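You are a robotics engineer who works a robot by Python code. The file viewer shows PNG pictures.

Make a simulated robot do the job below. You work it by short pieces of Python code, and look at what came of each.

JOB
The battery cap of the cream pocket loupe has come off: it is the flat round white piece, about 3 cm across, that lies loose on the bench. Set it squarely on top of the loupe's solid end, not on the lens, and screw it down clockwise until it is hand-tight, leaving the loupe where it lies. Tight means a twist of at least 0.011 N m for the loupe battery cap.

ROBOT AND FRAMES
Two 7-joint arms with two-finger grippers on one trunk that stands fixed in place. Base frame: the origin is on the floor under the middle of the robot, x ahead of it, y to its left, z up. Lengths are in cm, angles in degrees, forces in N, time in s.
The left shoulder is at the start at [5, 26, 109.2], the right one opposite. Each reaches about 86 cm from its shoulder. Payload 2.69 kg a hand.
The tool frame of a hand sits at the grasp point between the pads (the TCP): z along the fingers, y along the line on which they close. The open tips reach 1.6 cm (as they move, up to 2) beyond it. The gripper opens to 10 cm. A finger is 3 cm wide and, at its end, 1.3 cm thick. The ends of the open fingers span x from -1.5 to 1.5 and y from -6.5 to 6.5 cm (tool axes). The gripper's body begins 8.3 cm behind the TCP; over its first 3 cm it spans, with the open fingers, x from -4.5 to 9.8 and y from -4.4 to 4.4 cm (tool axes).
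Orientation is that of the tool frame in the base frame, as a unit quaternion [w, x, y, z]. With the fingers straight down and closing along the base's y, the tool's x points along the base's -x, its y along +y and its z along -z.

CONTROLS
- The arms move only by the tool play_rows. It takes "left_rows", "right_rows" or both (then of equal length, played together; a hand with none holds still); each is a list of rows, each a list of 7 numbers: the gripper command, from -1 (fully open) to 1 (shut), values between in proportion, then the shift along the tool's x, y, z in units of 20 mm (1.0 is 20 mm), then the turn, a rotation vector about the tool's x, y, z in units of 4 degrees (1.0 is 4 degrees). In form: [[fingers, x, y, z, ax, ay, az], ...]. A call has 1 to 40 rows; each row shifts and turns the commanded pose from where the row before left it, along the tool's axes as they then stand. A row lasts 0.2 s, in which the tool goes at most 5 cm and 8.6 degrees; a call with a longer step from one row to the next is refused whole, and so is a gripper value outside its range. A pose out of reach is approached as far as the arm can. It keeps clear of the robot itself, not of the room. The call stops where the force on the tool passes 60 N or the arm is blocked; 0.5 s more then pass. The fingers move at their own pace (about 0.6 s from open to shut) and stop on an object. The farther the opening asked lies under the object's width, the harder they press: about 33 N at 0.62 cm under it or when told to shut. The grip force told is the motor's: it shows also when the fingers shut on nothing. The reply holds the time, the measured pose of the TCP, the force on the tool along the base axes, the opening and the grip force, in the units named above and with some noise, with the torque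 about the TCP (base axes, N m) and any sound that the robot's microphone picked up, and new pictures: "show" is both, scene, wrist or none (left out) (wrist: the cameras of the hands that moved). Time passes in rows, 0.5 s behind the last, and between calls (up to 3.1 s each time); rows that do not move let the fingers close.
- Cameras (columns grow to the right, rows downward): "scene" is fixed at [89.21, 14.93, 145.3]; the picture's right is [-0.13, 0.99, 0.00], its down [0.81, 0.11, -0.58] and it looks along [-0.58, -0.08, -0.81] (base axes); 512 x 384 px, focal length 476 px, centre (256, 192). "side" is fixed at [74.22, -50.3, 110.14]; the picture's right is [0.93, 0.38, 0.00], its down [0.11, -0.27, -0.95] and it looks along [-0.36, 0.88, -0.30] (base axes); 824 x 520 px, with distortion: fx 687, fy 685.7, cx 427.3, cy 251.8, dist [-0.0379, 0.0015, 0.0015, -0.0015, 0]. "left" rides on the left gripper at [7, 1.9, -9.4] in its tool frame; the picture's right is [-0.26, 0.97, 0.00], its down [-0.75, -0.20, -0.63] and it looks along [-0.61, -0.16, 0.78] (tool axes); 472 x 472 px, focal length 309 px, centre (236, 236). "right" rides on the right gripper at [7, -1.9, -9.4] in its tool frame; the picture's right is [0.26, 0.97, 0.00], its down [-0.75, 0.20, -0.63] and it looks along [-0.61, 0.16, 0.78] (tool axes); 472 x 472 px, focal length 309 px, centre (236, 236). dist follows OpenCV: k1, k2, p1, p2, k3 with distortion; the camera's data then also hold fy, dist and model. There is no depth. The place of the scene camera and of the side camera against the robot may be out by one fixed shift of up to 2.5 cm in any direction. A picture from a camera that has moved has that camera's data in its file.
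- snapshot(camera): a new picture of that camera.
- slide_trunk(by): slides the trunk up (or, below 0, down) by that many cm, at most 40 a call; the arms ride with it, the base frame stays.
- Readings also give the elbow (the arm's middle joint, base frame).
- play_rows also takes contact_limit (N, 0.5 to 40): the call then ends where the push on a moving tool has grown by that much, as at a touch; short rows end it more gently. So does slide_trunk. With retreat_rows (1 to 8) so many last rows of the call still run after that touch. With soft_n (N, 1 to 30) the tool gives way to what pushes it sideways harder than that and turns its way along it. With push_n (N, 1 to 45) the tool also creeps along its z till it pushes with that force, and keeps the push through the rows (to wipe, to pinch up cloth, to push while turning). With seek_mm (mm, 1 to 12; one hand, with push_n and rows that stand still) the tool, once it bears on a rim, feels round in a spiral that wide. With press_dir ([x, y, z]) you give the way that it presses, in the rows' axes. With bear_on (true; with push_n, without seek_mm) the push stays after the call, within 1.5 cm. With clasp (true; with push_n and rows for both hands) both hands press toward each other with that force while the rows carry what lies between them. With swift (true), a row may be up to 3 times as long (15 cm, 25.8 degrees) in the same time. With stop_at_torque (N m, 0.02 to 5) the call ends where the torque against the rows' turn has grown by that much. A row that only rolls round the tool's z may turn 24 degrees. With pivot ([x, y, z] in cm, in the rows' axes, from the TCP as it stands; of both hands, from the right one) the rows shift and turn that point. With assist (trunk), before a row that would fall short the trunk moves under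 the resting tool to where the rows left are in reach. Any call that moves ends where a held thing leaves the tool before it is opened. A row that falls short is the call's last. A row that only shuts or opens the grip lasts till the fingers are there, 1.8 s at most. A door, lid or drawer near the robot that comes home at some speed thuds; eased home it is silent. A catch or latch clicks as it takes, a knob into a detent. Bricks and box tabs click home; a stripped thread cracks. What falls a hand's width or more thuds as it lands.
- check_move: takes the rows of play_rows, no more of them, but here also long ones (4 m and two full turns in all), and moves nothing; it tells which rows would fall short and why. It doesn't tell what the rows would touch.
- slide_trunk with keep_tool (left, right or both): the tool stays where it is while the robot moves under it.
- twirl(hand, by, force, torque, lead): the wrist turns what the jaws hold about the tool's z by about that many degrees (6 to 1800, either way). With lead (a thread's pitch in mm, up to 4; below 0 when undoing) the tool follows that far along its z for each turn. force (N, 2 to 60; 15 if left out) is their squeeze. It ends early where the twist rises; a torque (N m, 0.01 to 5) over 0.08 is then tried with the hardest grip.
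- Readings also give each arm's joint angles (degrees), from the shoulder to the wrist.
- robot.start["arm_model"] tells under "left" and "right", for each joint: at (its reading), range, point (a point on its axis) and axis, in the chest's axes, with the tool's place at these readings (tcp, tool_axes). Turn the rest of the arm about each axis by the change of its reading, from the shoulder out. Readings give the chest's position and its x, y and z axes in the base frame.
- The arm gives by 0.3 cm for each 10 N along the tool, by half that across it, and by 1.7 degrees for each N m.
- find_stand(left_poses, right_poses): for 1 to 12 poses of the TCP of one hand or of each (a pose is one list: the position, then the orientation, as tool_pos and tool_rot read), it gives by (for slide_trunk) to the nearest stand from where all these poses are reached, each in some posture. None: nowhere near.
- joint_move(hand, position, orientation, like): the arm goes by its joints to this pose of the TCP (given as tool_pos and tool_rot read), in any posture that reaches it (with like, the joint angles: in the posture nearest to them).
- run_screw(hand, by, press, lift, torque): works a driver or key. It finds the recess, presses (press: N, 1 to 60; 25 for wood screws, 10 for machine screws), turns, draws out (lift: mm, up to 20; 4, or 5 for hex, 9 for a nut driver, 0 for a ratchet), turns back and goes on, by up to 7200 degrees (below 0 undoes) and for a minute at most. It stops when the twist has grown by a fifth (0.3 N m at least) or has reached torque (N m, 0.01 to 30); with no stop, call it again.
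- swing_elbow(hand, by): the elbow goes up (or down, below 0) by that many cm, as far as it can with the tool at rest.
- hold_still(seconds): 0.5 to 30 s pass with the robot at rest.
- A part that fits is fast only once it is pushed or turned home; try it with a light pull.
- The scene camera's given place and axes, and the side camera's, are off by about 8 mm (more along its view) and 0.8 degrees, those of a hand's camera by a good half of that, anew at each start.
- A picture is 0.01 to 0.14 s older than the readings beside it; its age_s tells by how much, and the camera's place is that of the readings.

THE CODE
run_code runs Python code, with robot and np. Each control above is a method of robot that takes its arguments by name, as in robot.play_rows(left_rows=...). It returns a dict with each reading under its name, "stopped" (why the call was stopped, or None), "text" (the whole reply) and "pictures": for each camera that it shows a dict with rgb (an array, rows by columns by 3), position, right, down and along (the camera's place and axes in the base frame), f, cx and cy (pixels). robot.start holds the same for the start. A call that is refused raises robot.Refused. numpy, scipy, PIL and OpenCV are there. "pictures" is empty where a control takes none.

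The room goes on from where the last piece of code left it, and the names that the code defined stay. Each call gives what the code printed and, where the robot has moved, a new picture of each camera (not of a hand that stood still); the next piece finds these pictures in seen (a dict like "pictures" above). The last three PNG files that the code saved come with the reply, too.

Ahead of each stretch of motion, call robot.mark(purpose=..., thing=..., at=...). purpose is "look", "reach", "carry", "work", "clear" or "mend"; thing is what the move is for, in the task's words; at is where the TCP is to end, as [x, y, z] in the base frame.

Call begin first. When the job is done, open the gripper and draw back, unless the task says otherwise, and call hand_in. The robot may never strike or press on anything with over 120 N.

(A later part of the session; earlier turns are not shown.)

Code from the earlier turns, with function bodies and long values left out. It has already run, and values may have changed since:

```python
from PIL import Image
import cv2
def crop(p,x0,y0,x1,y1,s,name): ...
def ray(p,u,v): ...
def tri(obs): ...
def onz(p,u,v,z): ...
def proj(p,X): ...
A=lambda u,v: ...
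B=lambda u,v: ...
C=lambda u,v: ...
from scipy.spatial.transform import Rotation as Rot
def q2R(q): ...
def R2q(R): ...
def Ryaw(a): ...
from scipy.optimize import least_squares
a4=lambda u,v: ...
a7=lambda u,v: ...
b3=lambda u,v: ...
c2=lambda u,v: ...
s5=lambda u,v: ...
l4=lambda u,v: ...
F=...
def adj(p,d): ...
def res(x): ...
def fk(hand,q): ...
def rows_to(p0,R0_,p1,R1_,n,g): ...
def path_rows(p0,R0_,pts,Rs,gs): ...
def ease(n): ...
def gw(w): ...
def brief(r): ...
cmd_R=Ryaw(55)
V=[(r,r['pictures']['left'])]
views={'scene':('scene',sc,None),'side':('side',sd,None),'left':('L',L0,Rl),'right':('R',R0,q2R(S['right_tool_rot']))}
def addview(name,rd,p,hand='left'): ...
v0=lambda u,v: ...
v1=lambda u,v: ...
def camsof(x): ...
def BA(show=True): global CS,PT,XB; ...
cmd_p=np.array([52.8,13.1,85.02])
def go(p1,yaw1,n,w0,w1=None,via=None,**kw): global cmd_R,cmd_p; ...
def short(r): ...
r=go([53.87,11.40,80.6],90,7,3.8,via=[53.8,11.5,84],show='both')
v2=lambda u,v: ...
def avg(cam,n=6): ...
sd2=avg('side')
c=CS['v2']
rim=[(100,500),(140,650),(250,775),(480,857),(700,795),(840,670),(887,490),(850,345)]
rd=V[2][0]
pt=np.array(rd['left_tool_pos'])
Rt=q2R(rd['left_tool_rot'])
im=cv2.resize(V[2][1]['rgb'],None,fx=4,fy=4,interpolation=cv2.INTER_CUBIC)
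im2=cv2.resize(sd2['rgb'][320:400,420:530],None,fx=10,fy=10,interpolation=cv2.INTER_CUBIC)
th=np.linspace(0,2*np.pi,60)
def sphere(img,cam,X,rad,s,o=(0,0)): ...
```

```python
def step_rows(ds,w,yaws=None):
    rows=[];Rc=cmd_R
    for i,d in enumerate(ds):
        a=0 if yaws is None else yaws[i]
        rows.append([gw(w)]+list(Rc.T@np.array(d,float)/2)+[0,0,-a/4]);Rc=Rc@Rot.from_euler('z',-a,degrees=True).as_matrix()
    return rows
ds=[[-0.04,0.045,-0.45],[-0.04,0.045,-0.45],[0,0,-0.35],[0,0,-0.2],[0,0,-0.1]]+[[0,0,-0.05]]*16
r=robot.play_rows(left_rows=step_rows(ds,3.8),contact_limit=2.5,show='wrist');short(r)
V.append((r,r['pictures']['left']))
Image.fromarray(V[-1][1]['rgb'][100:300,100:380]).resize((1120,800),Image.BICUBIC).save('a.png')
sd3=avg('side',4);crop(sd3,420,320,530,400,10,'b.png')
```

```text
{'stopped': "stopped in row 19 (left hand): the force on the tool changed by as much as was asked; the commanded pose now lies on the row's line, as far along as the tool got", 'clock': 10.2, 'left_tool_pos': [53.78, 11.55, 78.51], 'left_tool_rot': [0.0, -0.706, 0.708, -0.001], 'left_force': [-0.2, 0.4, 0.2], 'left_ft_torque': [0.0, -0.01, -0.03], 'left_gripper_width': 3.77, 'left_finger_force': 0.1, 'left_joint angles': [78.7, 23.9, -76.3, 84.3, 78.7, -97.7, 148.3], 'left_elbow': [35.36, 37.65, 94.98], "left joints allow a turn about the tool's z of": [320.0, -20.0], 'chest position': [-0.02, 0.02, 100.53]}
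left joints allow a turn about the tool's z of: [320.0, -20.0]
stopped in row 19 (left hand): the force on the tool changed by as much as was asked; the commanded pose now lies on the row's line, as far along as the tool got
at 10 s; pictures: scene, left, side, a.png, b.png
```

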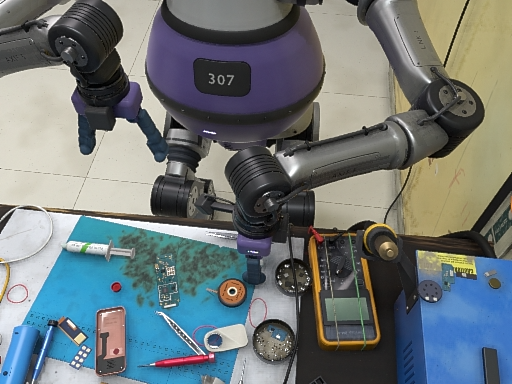

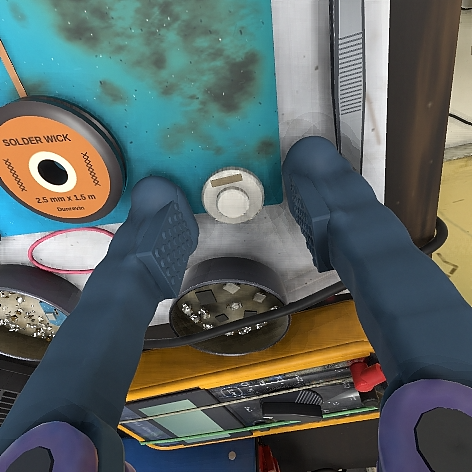

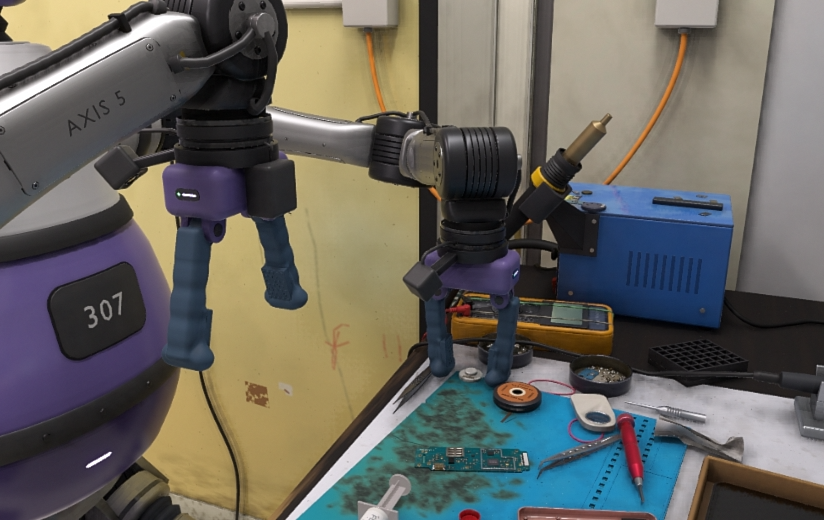

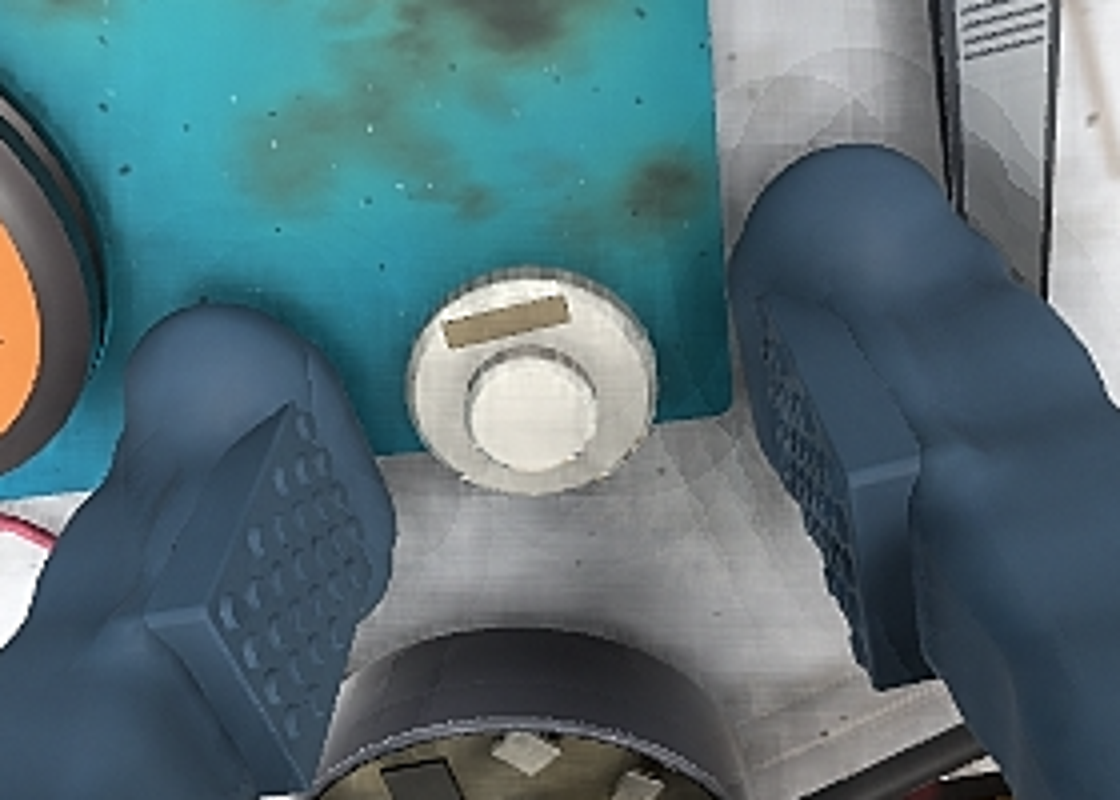

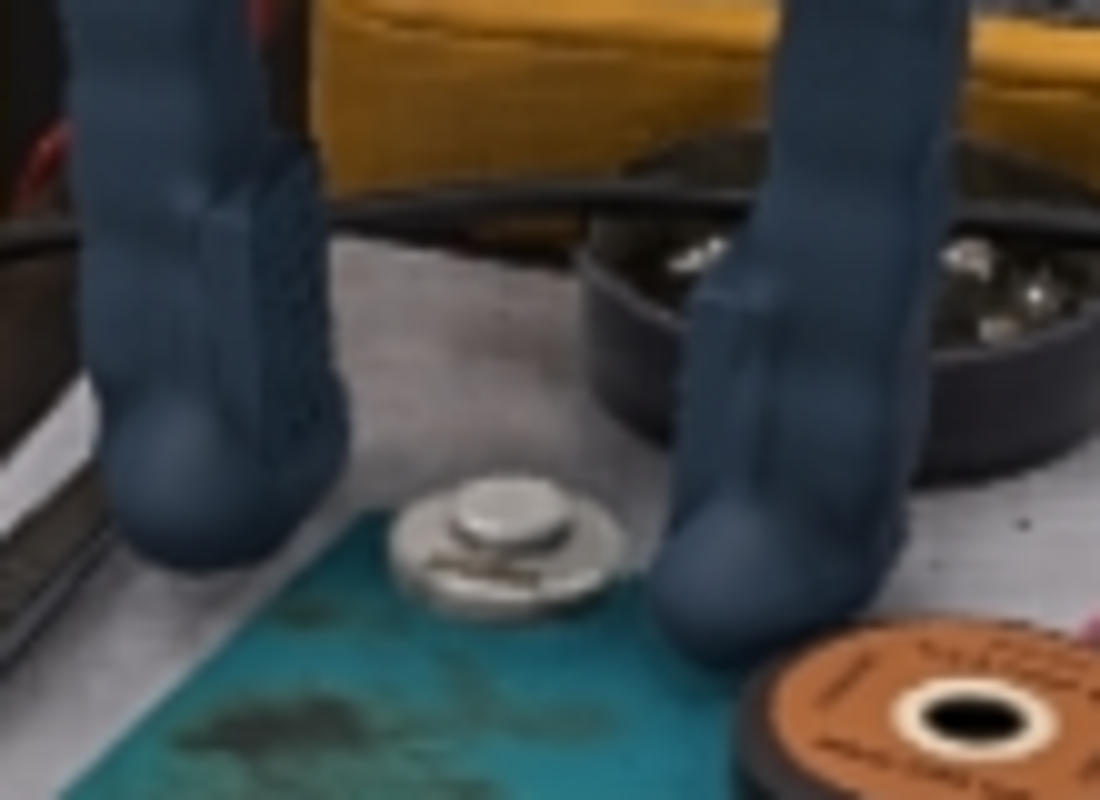

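```python
# calibrated left camera in the tool frame
def toolcam():
    acc=[]
    for k,(t,p,Rt) in views.items():
        if t=='L': acc.append([Rt.T@np.array(p[a]) for a in('right','down','along')])
    rr,dd,aa=np.mean(acc,0)
    c=dict(position=np.array([7,1.9,-9.4]),right=rr,down=dd,along=aa,f=309.1,cx=236.,cy=236.)
    off=[q2R(rd['left_tool_rot']).T@(p['position']-np.array(rd['left_tool_pos'])) for rd,p in V]
    c['position']=np.mean(off,0)
    return adj(c,XB[15:21]),np.array(off)
TC,off=toolcam();print(off.round(2),TC)
rim=[(407,385),(425,440),(470,480),(535,495),(600,476),(642,432),(657,375)]
for z in (1.5,1.6,1.7):
    Q=np.array([onz(TC,100+u/4,100+v/4,z)[:2] for u,v in rim])
    s=least_squares(lambda x:np.linalg.norm(Q-x[:2],axis=1)-x[2],[0,0,1.2]);print(z,s.x.round(2),s.fun.round(2))
print('boss',onz(TC,100+532/4,100+413/4,1.15))
```

```text
[[ 7.07  1.91 -9.53]
 [ 7.07  1.92 -9.55]
 [ 7.02  1.96 -9.51]
 [ 7.02  2.02 -9.44]] {'position': array([ 6.22445467,  1.64371215, -8.95594239]), 'right': array([-0.25383276,  0.96721577,  0.00724289]), 'down': array([-0.75722192, -0.19406954, -0.62366388]), 'along': array([-0.601811  , -0.16379128,  0.78166828]), 'f': 309.1, 'cx': 236.0, 'cy': 236.0}
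1.5 [ 0.04 -0.19  1.23] [-0.   -0.01  0.01  0.02 -0.01 -0.03  0.02]
1.6 [-0.02 -0.2   1.24] [-0.   -0.01  0.01  0.02 -0.01 -0.03  0.02]
1.7 [-0.08 -0.22  1.25] [-0.   -0.01  0.01  0.02 -0.01 -0.03  0.02]
boss [ 0.03557186 -0.17577045  1.15      ]
at 10 s; pictures: none, as the robot has not moved
```

```python
rows=step_rows([[0.16,0,0.05]],3.3)+step_rows([[0,0,0]],2.8)+step_rows([[0,0,0]]*3,2.05)
r=robot.play_rows(left_rows=rows,show='wrist');short(r)
V.append((r,r['pictures']['left']))
Image.fromarray(V[-1][1]['rgb'][100:300,100:380]).resize((1120,800),Image.BICUBIC).save('a.png')
sd3=avg('side',4);crop(sd3,420,320,530,400,10,'b.png')
```

```text
{'stopped': None, 'clock': 11.4, 'left_tool_pos': [53.99, 11.55, 78.67], 'left_tool_rot': [-0.001, -0.707, 0.708, -0.002], 'left_force': [0.1, 0.4, 2.6], 'left_mean force': [-0.54, 0.44, 2.18], 'left_ft_torque': [-0.01, -0.02, -0.02], 'left_gripper_width': 2.03, 'left_finger_force': 0.1, 'left_joint angles': [78.9, 23.6, -76.2, 83.6, 78.8, -97.8, 147.9], 'left_elbow': [35.19, 37.64, 94.99], "left joints allow a turn about the tool's z of": [320.0, -20.0], 'chest position': [-0.04, 0.02, 100.54]}
left joints allow a turn about the tool's z of: [320.0, -20.0]
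at 11 s; pictures: scene, left, side, a.png, b.png
```

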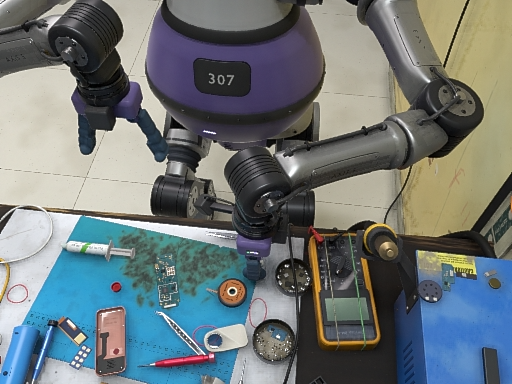

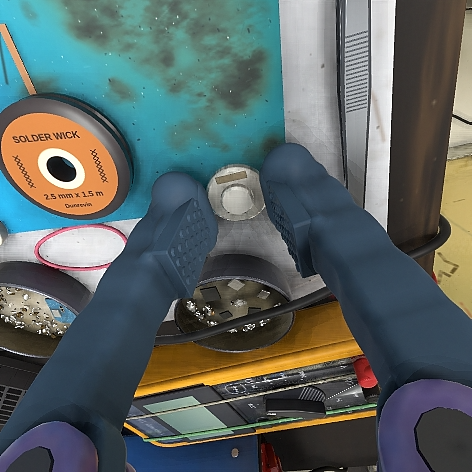

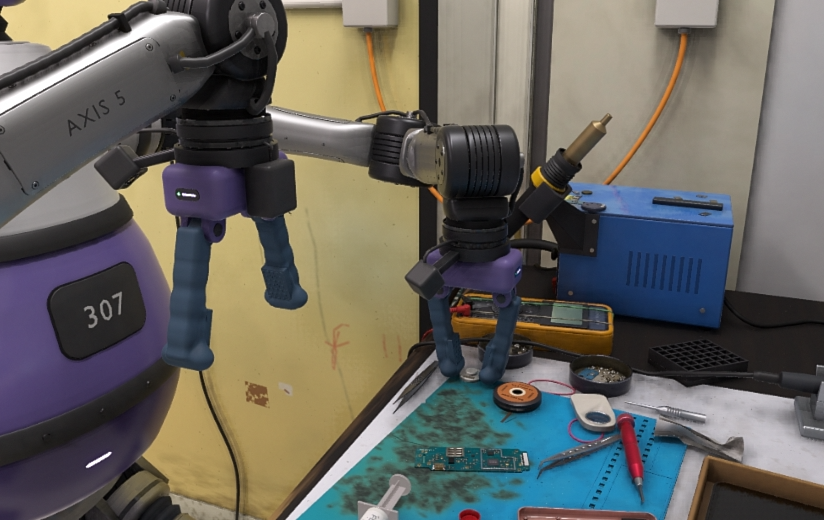

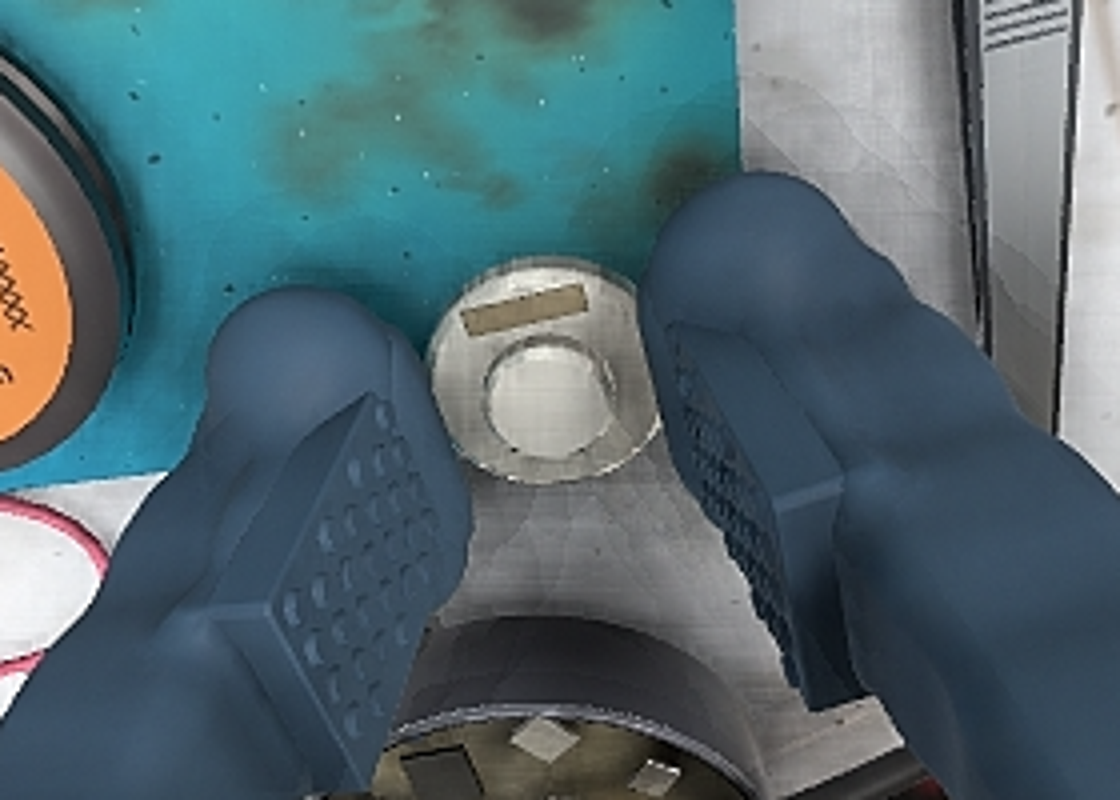

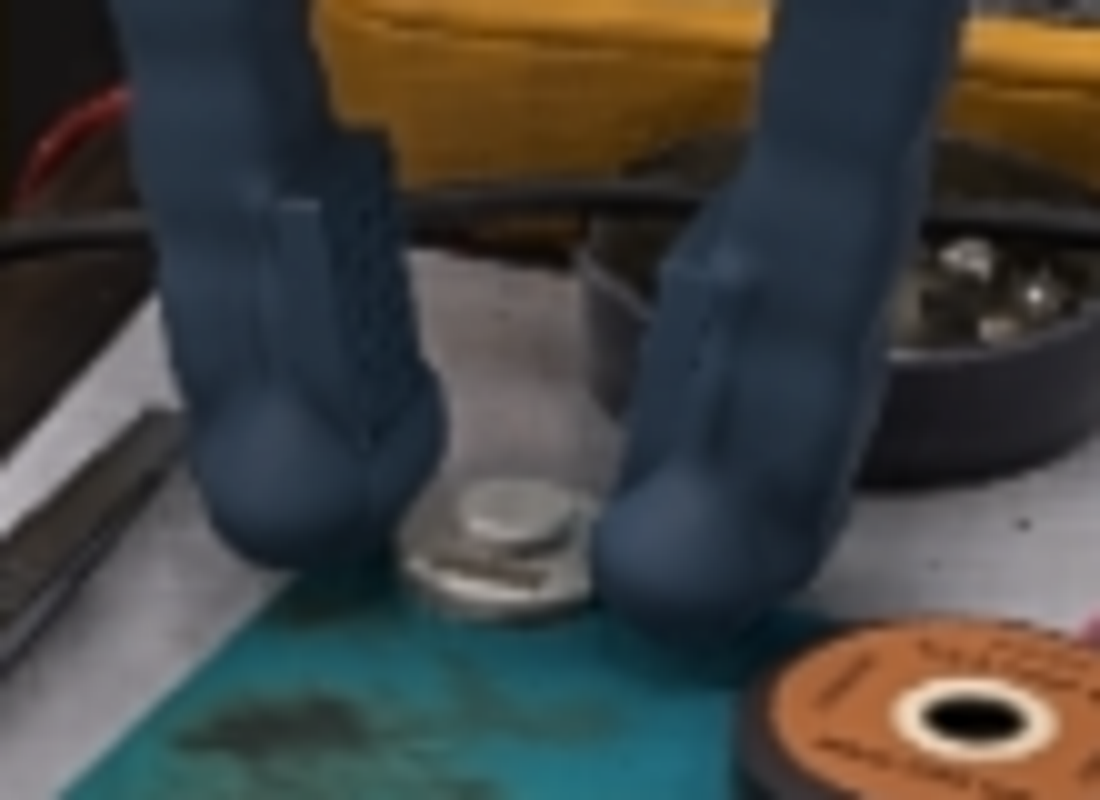

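```python
robot.mark(purpose='mend',thing='loupe battery cap',at=[54.0,11.5,78.4])
rows=step_rows([[0,0,0]],2.65)+step_rows([[0,-0.03,-0.15],[0,0,-0.12],[0,0,0],[0,0,0]],2.65)
r=robot.play_rows(left_rows=rows);short(r)
rows=step_rows([[0,0,0]]*3,1.85)
r=robot.play_rows(left_rows=rows,show='wrist');short(r)
V.append((r,r['pictures']['left']))
Image.fromarray(V[-1][1]['rgb'][100:300,100:380]).resize((1120,800),Image.BICUBIC).save('a.png')
sd3=avg('side',4);crop(sd3,420,320,530,400,10,'b.png')
```

```text
{'stopped': None, 'clock': 12.8, 'left_tool_pos': [53.93, 11.56, 78.46], 'left_tool_rot': [-0.001, -0.707, 0.708, -0.002], 'left_force': [0.9, 0.0, 3.8], 'left_mean force': [0.13, 0.46, 3.35], 'left_ft_torque': [-0.02, 0.06, 0.0], 'left_gripper_width': 2.6, 'left_finger_force': 0.0, 'left_joint angles': [78.7, 23.6, -76.2, 83.6, 78.6, -97.6, 147.9], 'left_elbow': [35.61, 37.75, 94.88], "left joints allow a turn about the tool's z of": [320.0, -20.0], 'chest position': [-0.04, 0.02, 100.54]}
left joints allow a turn about the tool's z of: [320.0, -20.0]
{'stopped': None, 'clock': 13.8, 'left_tool_pos': [53.98, 11.53, 78.71], 'left_tool_rot': [0.0, -0.706, 0.708, -0.004], 'left_force': [-1.1, 0.0, 9.0], 'left_mean force': [-0.15, 0.55, 8.28], 'left_ft_torque': [-0.03, -0.01, -0.04], 'left_gripper_width': 1.45, 'left_finger_force': 0.1, 'left_joint angles': [78.9, 23.6, -76.0, 83.7, 78.7, -97.7, 148.0], 'left_elbow': [35.53, 37.42, 95.23], "left joints allow a turn about the tool's z of": [320.0, -20.0], 'chest position': [0.1, -0.03, 100.6]}
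left joints allow a turn about the tool's z of: [320.0, -20.0]
at 14 s; pictures: scene, left, side, a.png, b.png
```

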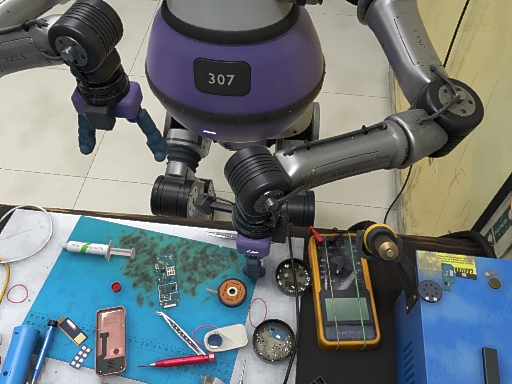

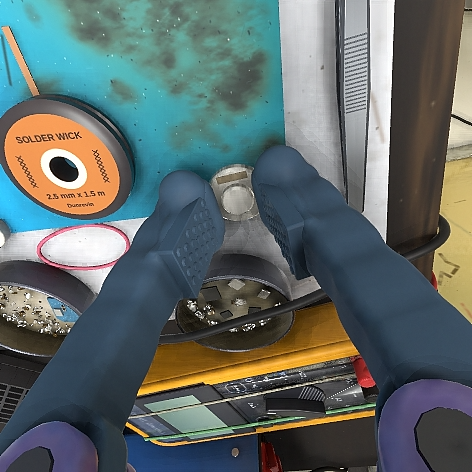

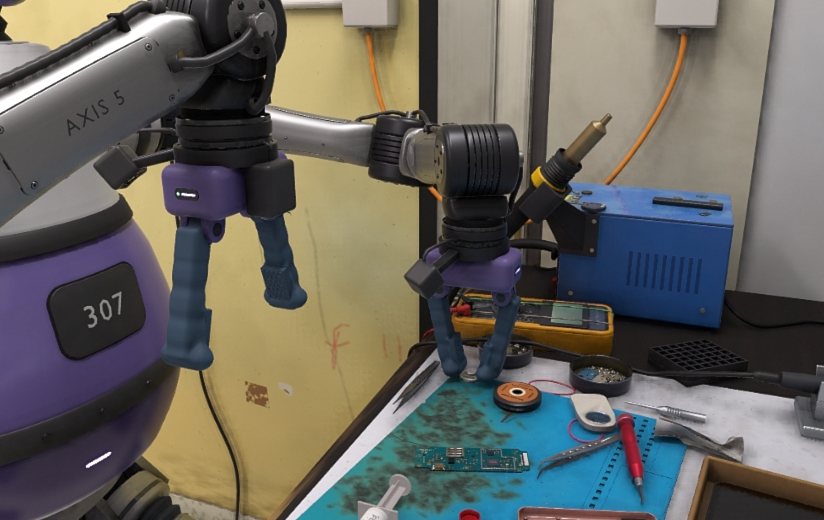

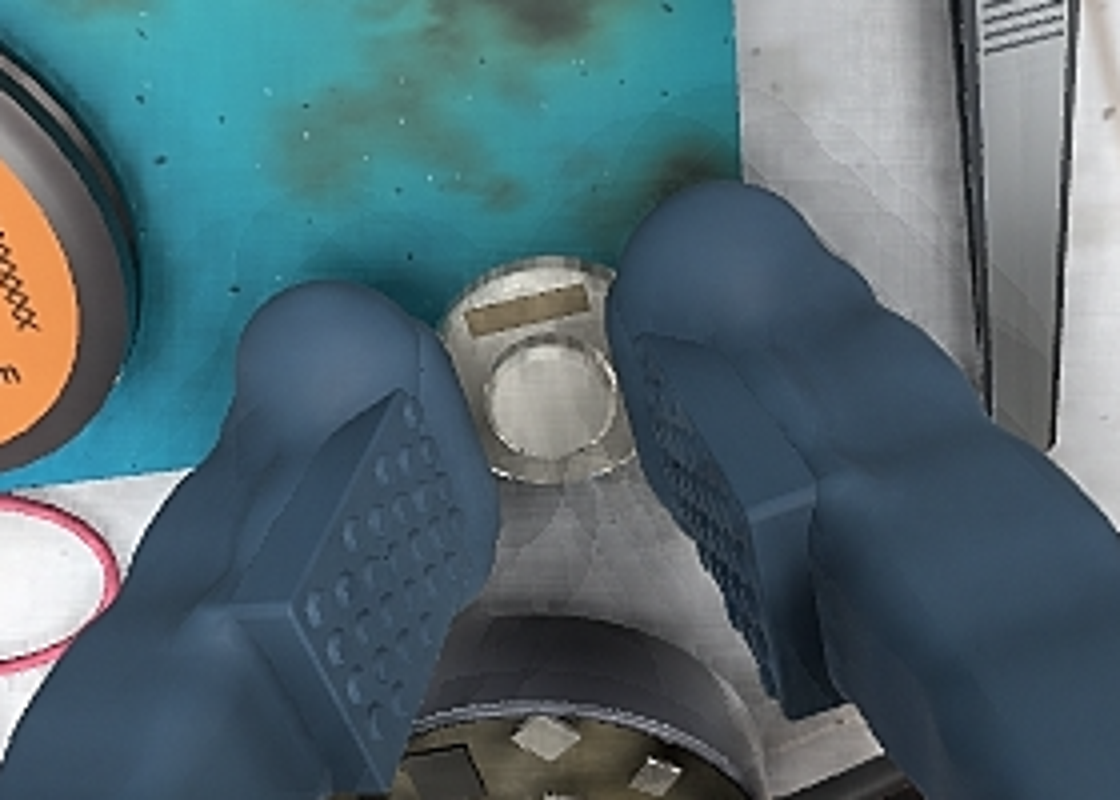

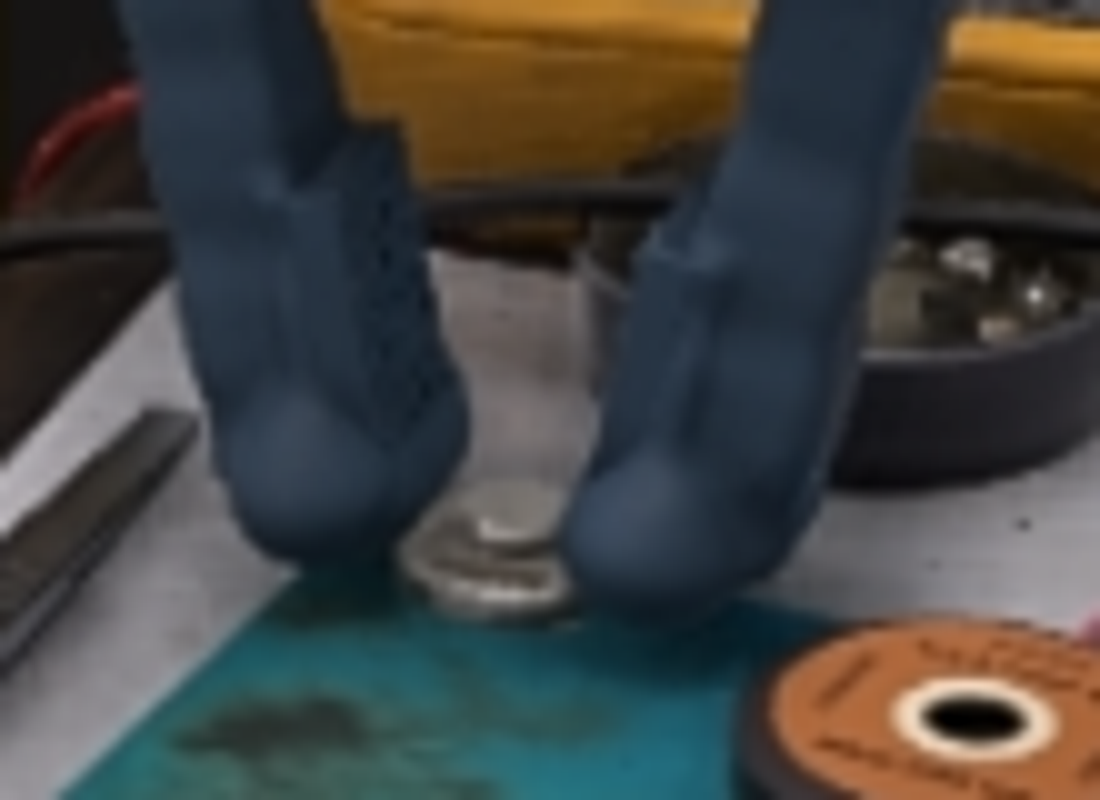

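```python
rows=step_rows([[0,0,0]],2.7)+step_rows([[0,0,-0.08],[0,0,0],[0,0,0]],2.7)
r=robot.play_rows(left_rows=rows);short(r)
rows=step_rows([[0,0,0]]*3,2.12)
r=robot.play_rows(left_rows=rows,show='wrist');short(r)
V.append((r,r['pictures']['left']))
Image.fromarray(V[-1][1]['rgb'][100:300,100:380]).resize((1120,800),Image.BICUBIC).save('a.png')
sd3=avg('side',4);crop(sd3,420,320,530,400,10,'b.png')
```

```text
{'stopped': None, 'clock': 15.8, 'left_tool_pos': [54.0, 11.42, 78.56], 'left_tool_rot': [0.0, -0.707, 0.708, -0.004], 'left_force': [-0.3, -1.6, 5.5], 'left_mean force': [-0.09, -1.39, 5.6], 'left_ft_torque': [-0.04, 0.07, 0.02], 'left_gripper_width': 2.72, 'left_finger_force': 0.1, 'left_joint angles': [78.5, 23.8, -76.0, 83.9, 78.4, -97.4, 148.0], 'left_elbow': [35.44, 37.37, 94.93], "left joints allow a turn about the tool's z of": [320.0, -20.0], 'chest position': [0.13, -0.04, 100.61]}
left joints allow a turn about the tool's z of: [320.0, -20.0]
{'stopped': None, 'clock': 17.1, 'left_tool_pos': [53.99, 11.52, 78.54], 'left_tool_rot': [0.0, -0.706, 0.708, -0.003], 'left_force': [1.2, 0.8, 9.4], 'left_mean force': [0.44, -0.08, 8.86], 'left_ft_torque': [-0.01, -0.01, 0.0], 'left_gripper_width': 2.14, 'left_finger_force': 1.0, 'left_joint angles': [78.6, 23.7, -75.9, 83.7, 78.4, -97.7, 147.9], 'left_elbow': [35.48, 37.67, 95.02], "left joints allow a turn about the tool's z of": [320.0, -20.0], 'chest position': [0.11, -0.03, 100.6]}
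left joints allow a turn about the tool's z of: [320.0, -20.0]
at 17 s; pictures: scene, left, side, a.png, b.png
```

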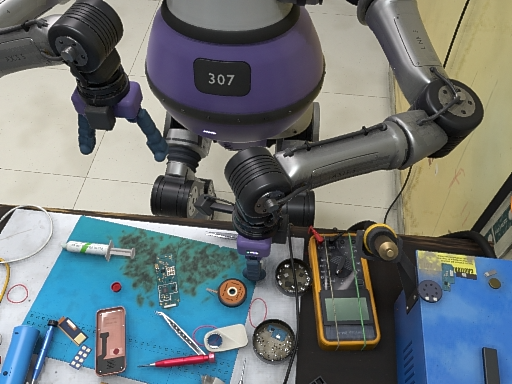

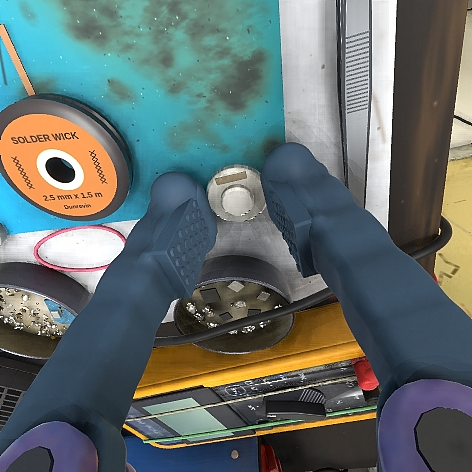

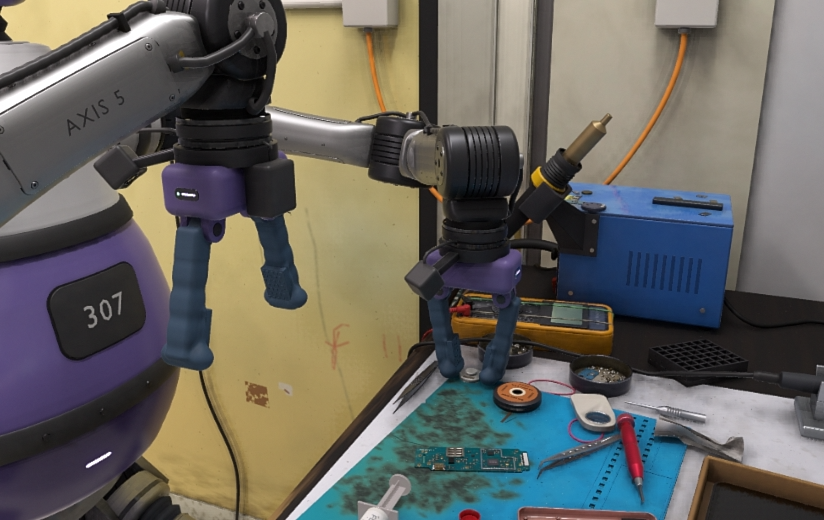

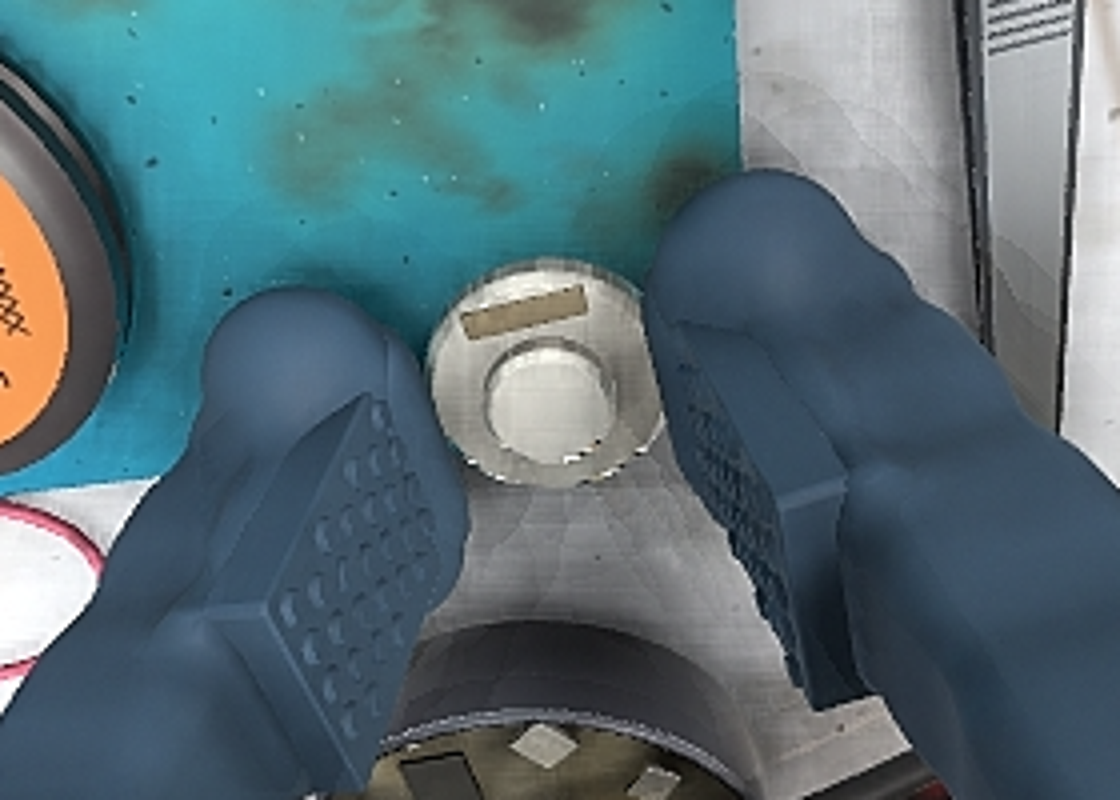

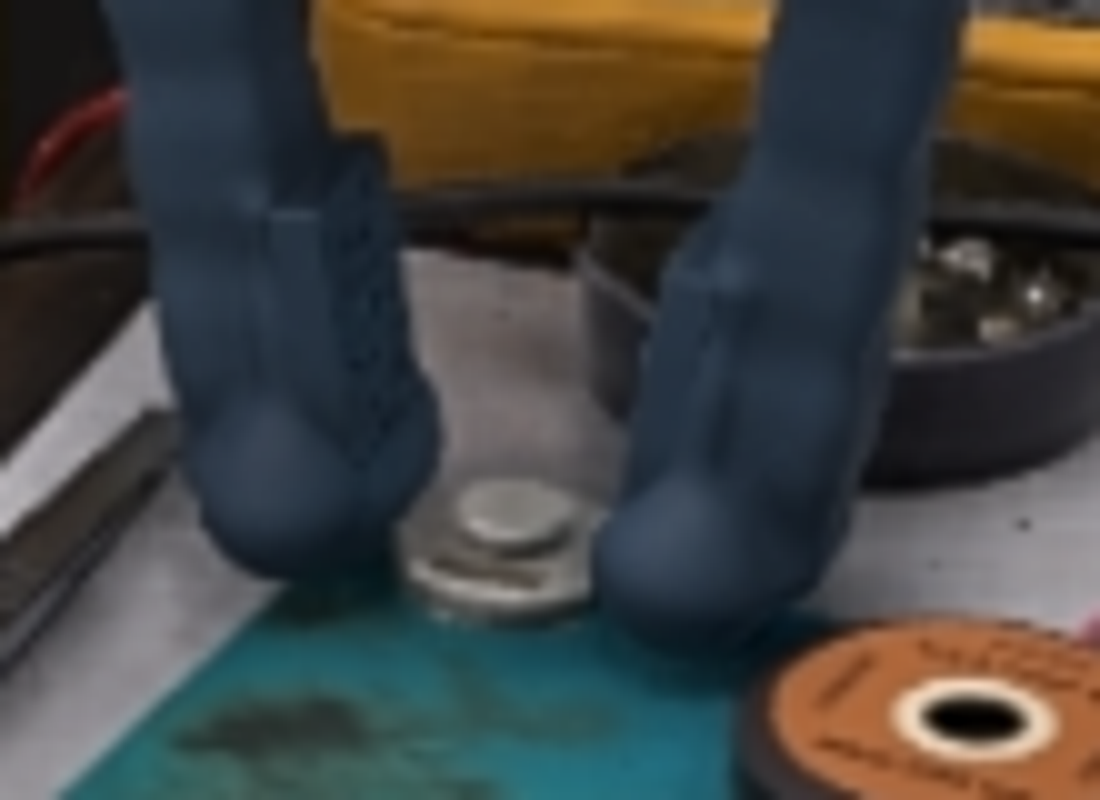

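```python
# hand pose in each picture relative to V[3] (first touch), from the mat's texture
def tcam_world(p,R):
    c=dict(TC);c['position']=p+R@TC['position']
    for k in('right','down','along'):c[k]=R@TC[k]
    return c
def gray(i): return cv2.cvtColor(V[i][1]['rgb'],cv2.COLOR_RGB2GRAY)
def norm(g):
    g=g.astype(np.float32);m=cv2.GaussianBlur(g,(0,0),8);s=np.sqrt(cv2.GaussianBlur((g-m)**2,(0,0),8))+4
    return np.clip(128+45*(g-m)/s,0,255).astype(np.uint8)
m=np.zeros((472,472),np.uint8);cv2.fillPoly(m,[np.array([[50,8],[262,8],[268,140],[140,165],[125,110],[60,85]])],255)
m2=np.zeros((472,472),np.uint8);m2[295:330,190:265]=255
m3=np.zeros((472,472),np.uint8);m3[135:205,8:95]=255
p3=np.array(V[3][0]['left_tool_pos']);R3=q2R(V[3][0]['left_tool_rot']);c3=tcam_world(p3,R3)
ff=[];XX=[]
for mm,z in((m,76.56),(m2,76.5),(m3,77.68)):
    f=cv2.goodFeaturesToTrack(norm(gray(3)),60,0.05,5,mask=mm);ff.append(f);XX+= [onz(c3,u+.5,v+.5,z) for u,v in f[:,0]]
ff=np.concatenate(ff);XX=np.array(XX)
for i in range(3,len(V)):
    f2,st,er=cv2.calcOpticalFlowPyrLK(norm(gray(3)),norm(gray(i)),ff,None,winSize=(15,15),maxLevel=2)
    ok=st[:,0]==1
    def rs(x):
        c=tcam_world(p3+x[:3],Rot.from_rotvec(np.radians(x[3:])).as_matrix()@R3)
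        return np.concatenate([proj(c,X)-u-.5 for X,u in zip(XX[ok],f2[ok,0])])
    s=least_squares(rs,np.zeros(6),loss='cauchy',f_scale=0.3)
    print(i,V[i][0]['left_gripper_width'],s.x.round(3),np.median(np.abs(s.fun)).round(2))
# hinge pins by symmetry
o1,d1=ray(TC,65/2.5*1+24,462);o2,d2=ray(TC,440,440)
print('pins',least_squares(lambda x:np.r_[proj(TC,[x[0],-x[1],x[2]])-[22,472],proj(TC,[x[0],x[1],x[2]])-[444,439]],[2,3,-7]).x)
# tip spheres from outlines (4x crops at 100,100)
outl={3.77:([(126,385),(135,348),(165,318),(215,305),(265,313),(300,338)],[(733,255),(748,212),(785,168),(825,148),(865,143),(910,156),(943,190)]),
      2.14:([(203,365),(215,325),(250,297),(295,287),(340,296),(372,320)],[(643,290),(655,243),(690,198),(730,176),(770,169),(815,181),(845,215)]),
      1.45:([(237,360),(250,318),(285,292),(330,281),(375,291),(405,313)],[(607,305),(620,256),(655,212),(695,189),(735,181),(780,193),(810,228)])}
for w,(Lo,Ro) in outl.items():
    def rs(x):
        out=[]
        for sy,O in((-1,Lo),(1,Ro)):
            for u,v in O:
                o,d=ray(TC,100+u/4,100+v/4);X=np.array([x[0],sy*x[1],x[2]]);out.append(np.linalg.norm(np.cross(X-o,d))-x[3])
        return out
    s=least_squares(rs,[0.6,w/2+.9,1.1,.9]);print(w,s.x.round(2),s.fun.round(2))
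```

```text
3 3.77 [-0.     0.    -0.     0.    -0.003 -0.   ] 0.0
4 2.03 [ 0.228 -0.031  0.189  0.042 -0.072  0.014] 0.05
5 1.45 [ 0.222 -0.089  0.281 -0.094 -0.236 -0.027] 0.07
6 2.14 [ 0.217 -0.029  0.096 -0.096 -0.196  0.001] 0.05
pins [ 1.47939663  2.98918566 -7.54312329]
3.77 [0.99 2.9  0.94 0.94] [-0.04 -0.   -0.01 -0.04 -0.02 -0.02  0.03  0.    0.01  0.01  0.03  0.03
  0.01]
2.14 [1.05 2.09 0.77 0.93] [-0.04  0.01 -0.   -0.02 -0.01 -0.02  0.03  0.   -0.01  0.    0.03  0.04
 -0.  ]
1.45 [0.98 1.78 0.8  0.95] [-0.05  0.01 -0.   -0.01 -0.01 -0.03  0.04 -0.   -0.02 -0.    0.03  0.05
 -0.01]
at 17 s; pictures: none, as the robot has not moved
```

```python
addview('v3',*V[3])
def ortho(cam,img,z,x0,x1,y0,y1,s=100):
    xs=np.arange(x0,x1,1/s)+.5/s;ys=np.arange(y0,y1,1/s)+.5/s
    Y,X=np.meshgrid(ys,xs);d=np.stack([X,Y,np.full_like(X,z)],-1)-cam['position']
    w=d@cam['along'];x=d@cam['right']/w;y=d@cam['down']/w
    if 'dist' in cam:
        k1,k2,p1,p2,k3=cam['dist'];r2=x*x+y*y;c=1+k1*r2+k2*r2*r2
        x,y=x*c+2*p1*x*y+p2*(r2+2*x*x),y*c+p1*(r2+2*y*y)+2*p2*x*y
    u=cam['cx']+cam['f']*x-.5;v=cam['cy']+cam.get('fy',cam['f'])*y-.5
    return cv2.remap(img,u.astype(np.float32),v.astype(np.float32),cv2.INTER_CUBIC)
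def grid(im,x0,x1,y0,y1,s):
    im=im.copy()
    for x in range(int(np.ceil(x0)),int(x1)+1):
        for y in range(int(np.ceil(y0)),int(y1)+1):
            cv2.drawMarker(im,(int((y-y0)*s),int((x-x0)*s)),(255,0,0),cv2.MARKER_CROSS,7,1)
        cv2.putText(im,str(x),(2,int((x-x0)*s)+4),0,.45,(255,255,0),1)
    for y in range(int(np.ceil(y0)),int(y1)+1): cv2.putText(im,str(y),(int((y-y0)*s)-8,12),0,.45,(255,0,255),1)
    return im
bx=(48,57,7,15)
ims=[grid(ortho(CS[k],views[k][1]['rgb'],76.56,*bx,s=70),*bx,70) for k in('left','v0','v1','v2')]
Image.fromarray(np.vstack([np.hstack(ims[:2]),np.hstack(ims[2:])])).save('a.png')
crop(V[3][1],230,60,400,260,6,'b.png')
crop(V[1][1],180,20,330,190,7,'c.png')
```

```text
at 17 s; pictures: a.png, b.png, c.png
```

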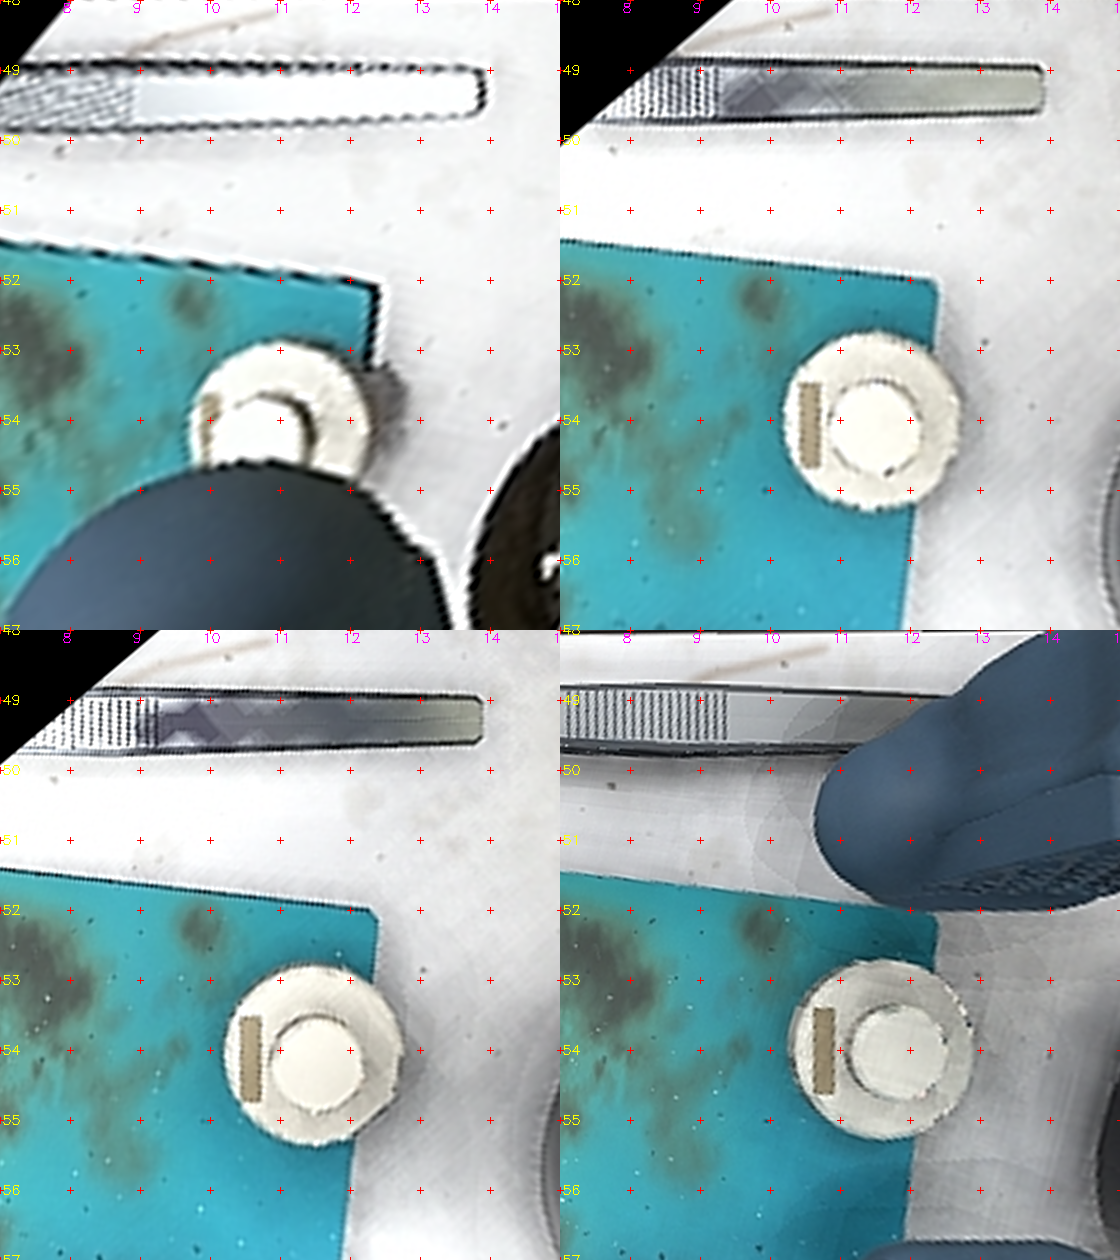

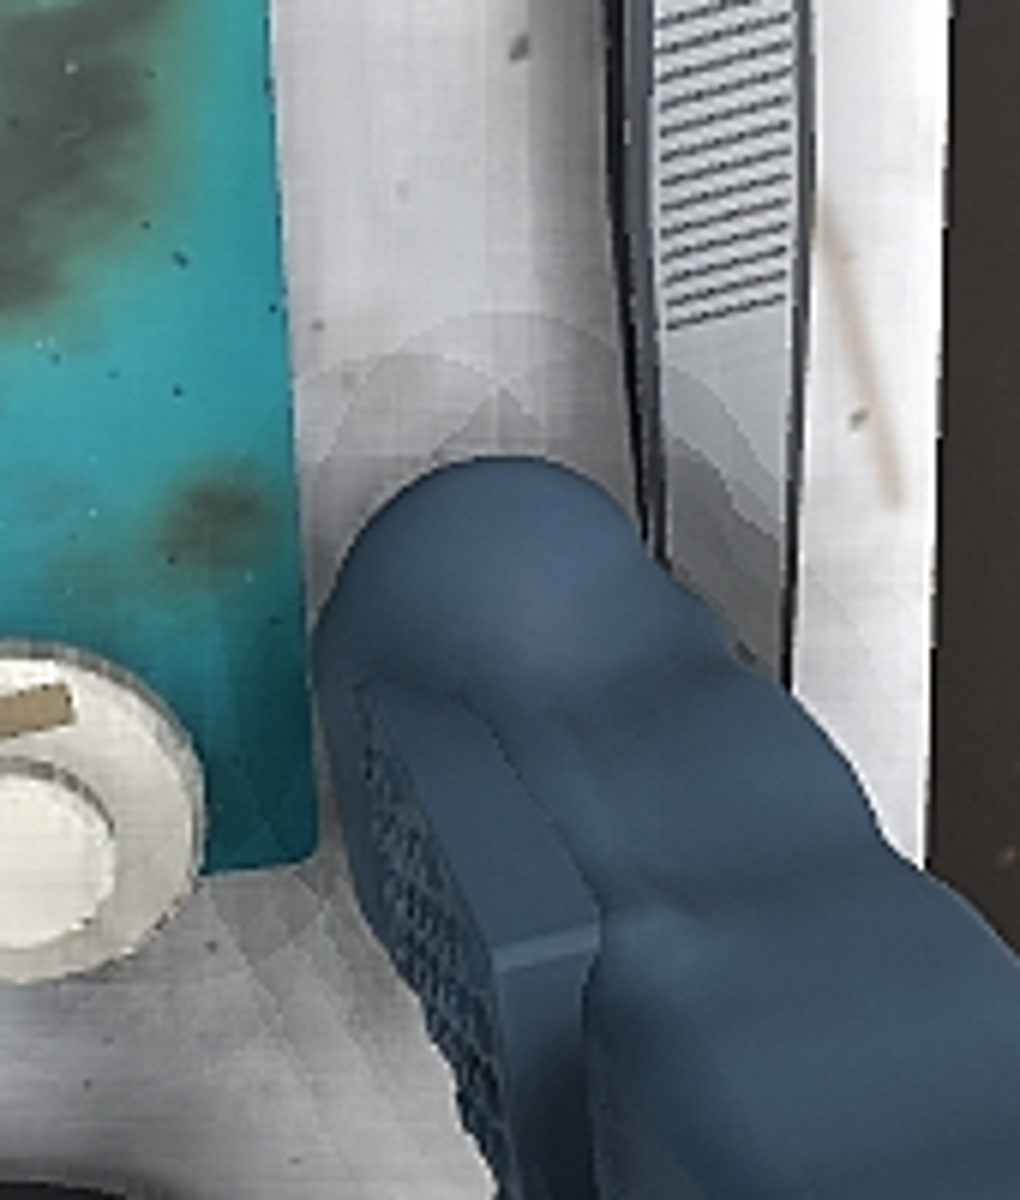

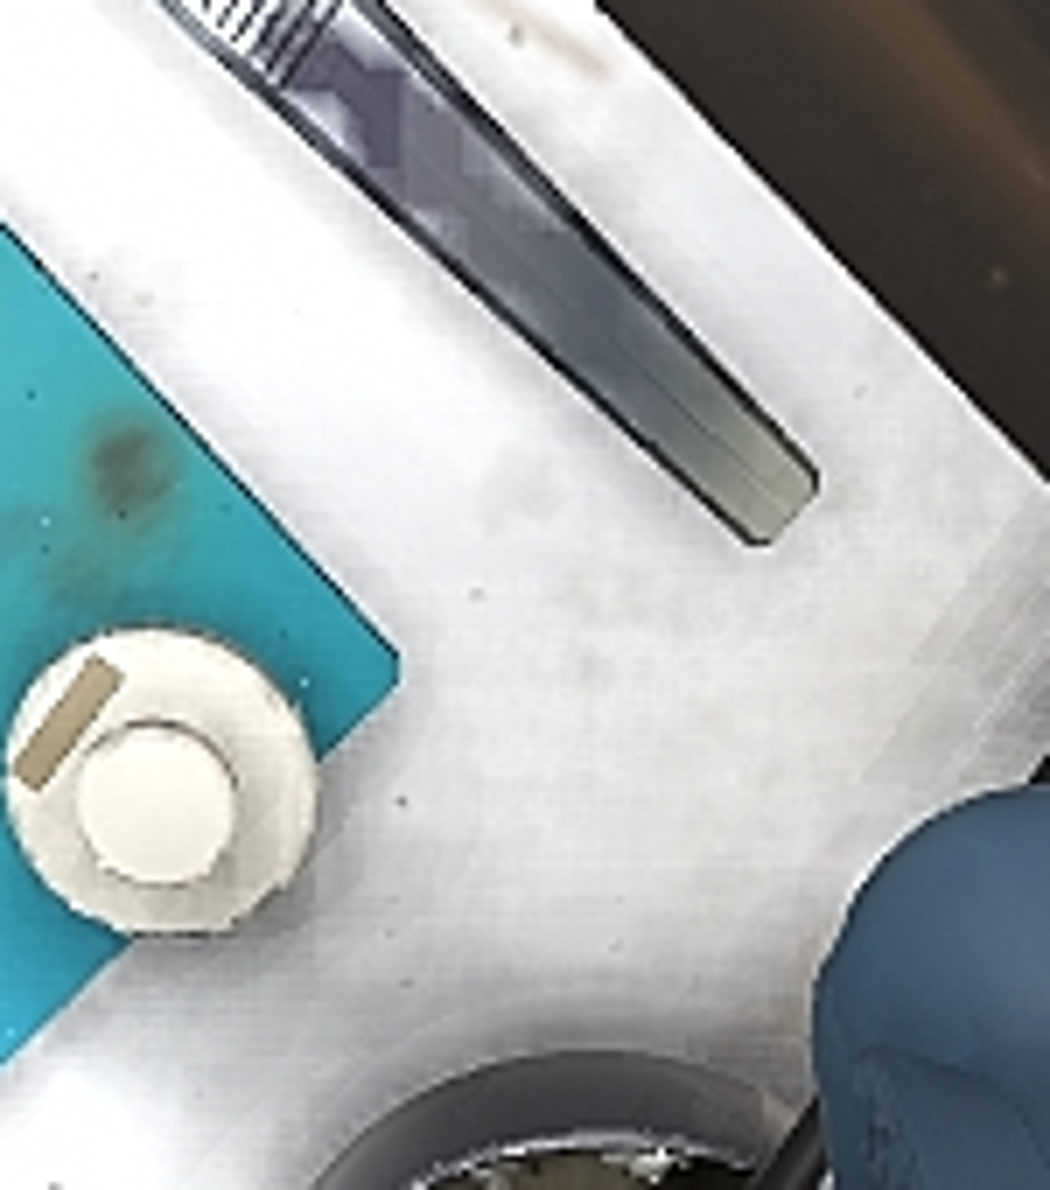

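```python
def relpose(img):
    g=cv2.cvtColor(img,cv2.COLOR_RGB2GRAY)
    f2,st,er=cv2.calcOpticalFlowPyrLK(norm(gray(3)),norm(g),ff,None,winSize=(15,15),maxLevel=2)
    ok=st[:,0]==1
    def rs(x):
        c=tcam_world(p3+x[:3],Rot.from_rotvec(np.radians(x[3:])).as_matrix()@R3)
        return np.concatenate([proj(c,X)-u-.5 for X,u in zip(XX[ok],f2[ok,0])])
    s=least_squares(rs,np.zeros(6),loss='cauchy',f_scale=0.3)
    return s.x.round(3),np.median(np.abs(s.fun)).round(2)
def look(r):
    V.append((r,r['pictures']['left']))
    Image.fromarray(V[-1][1]['rgb'][100:300,100:380]).resize((1120,800),Image.BICUBIC).save('a.png')
    s=avg('side',4);crop(s,420,320,530,400,10,'b.png')
rows=step_rows([[0,0,0]],2.6)+step_rows([[0,0,-0.2]]*3+[[0,0,-0.1]]+[[0,0,0]]*2,2.6)
r=robot.play_rows(left_rows=rows,show='wrist');short(r);look(r);print(relpose(V[-1][1]['rgb']))
```

```text
{'stopped': None, 'clock': 19.2, 'left_tool_pos': [54.05, 11.5, 78.29], 'left_tool_rot': [0.0, -0.706, 0.708, -0.004], 'left_force': [-1.2, 1.8, 17.2], 'left_mean force': [-1.78, 1.81, 16.72], 'left_ft_torque': [0.06, 0.18, 0.03], 'left_gripper_width': 2.57, 'left_finger_force': 0.1, 'left_joint angles': [78.3, 23.7, -75.8, 83.7, 78.2, -97.6, 147.8], 'left_elbow': [35.46, 37.4, 94.89], "left joints allow a turn about the tool's z of": [320.0, -20.0], 'chest position': [-0.11, -0.02, 100.61]}
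left joints allow a turn about the tool's z of: [320.0, -20.0]
(array([ 0.209, -0.034, -0.086, -0.231, -0.218, -0.045]), np.float64(0.07))
at 19 s; pictures: scene, left, side, a.png, b.png
```

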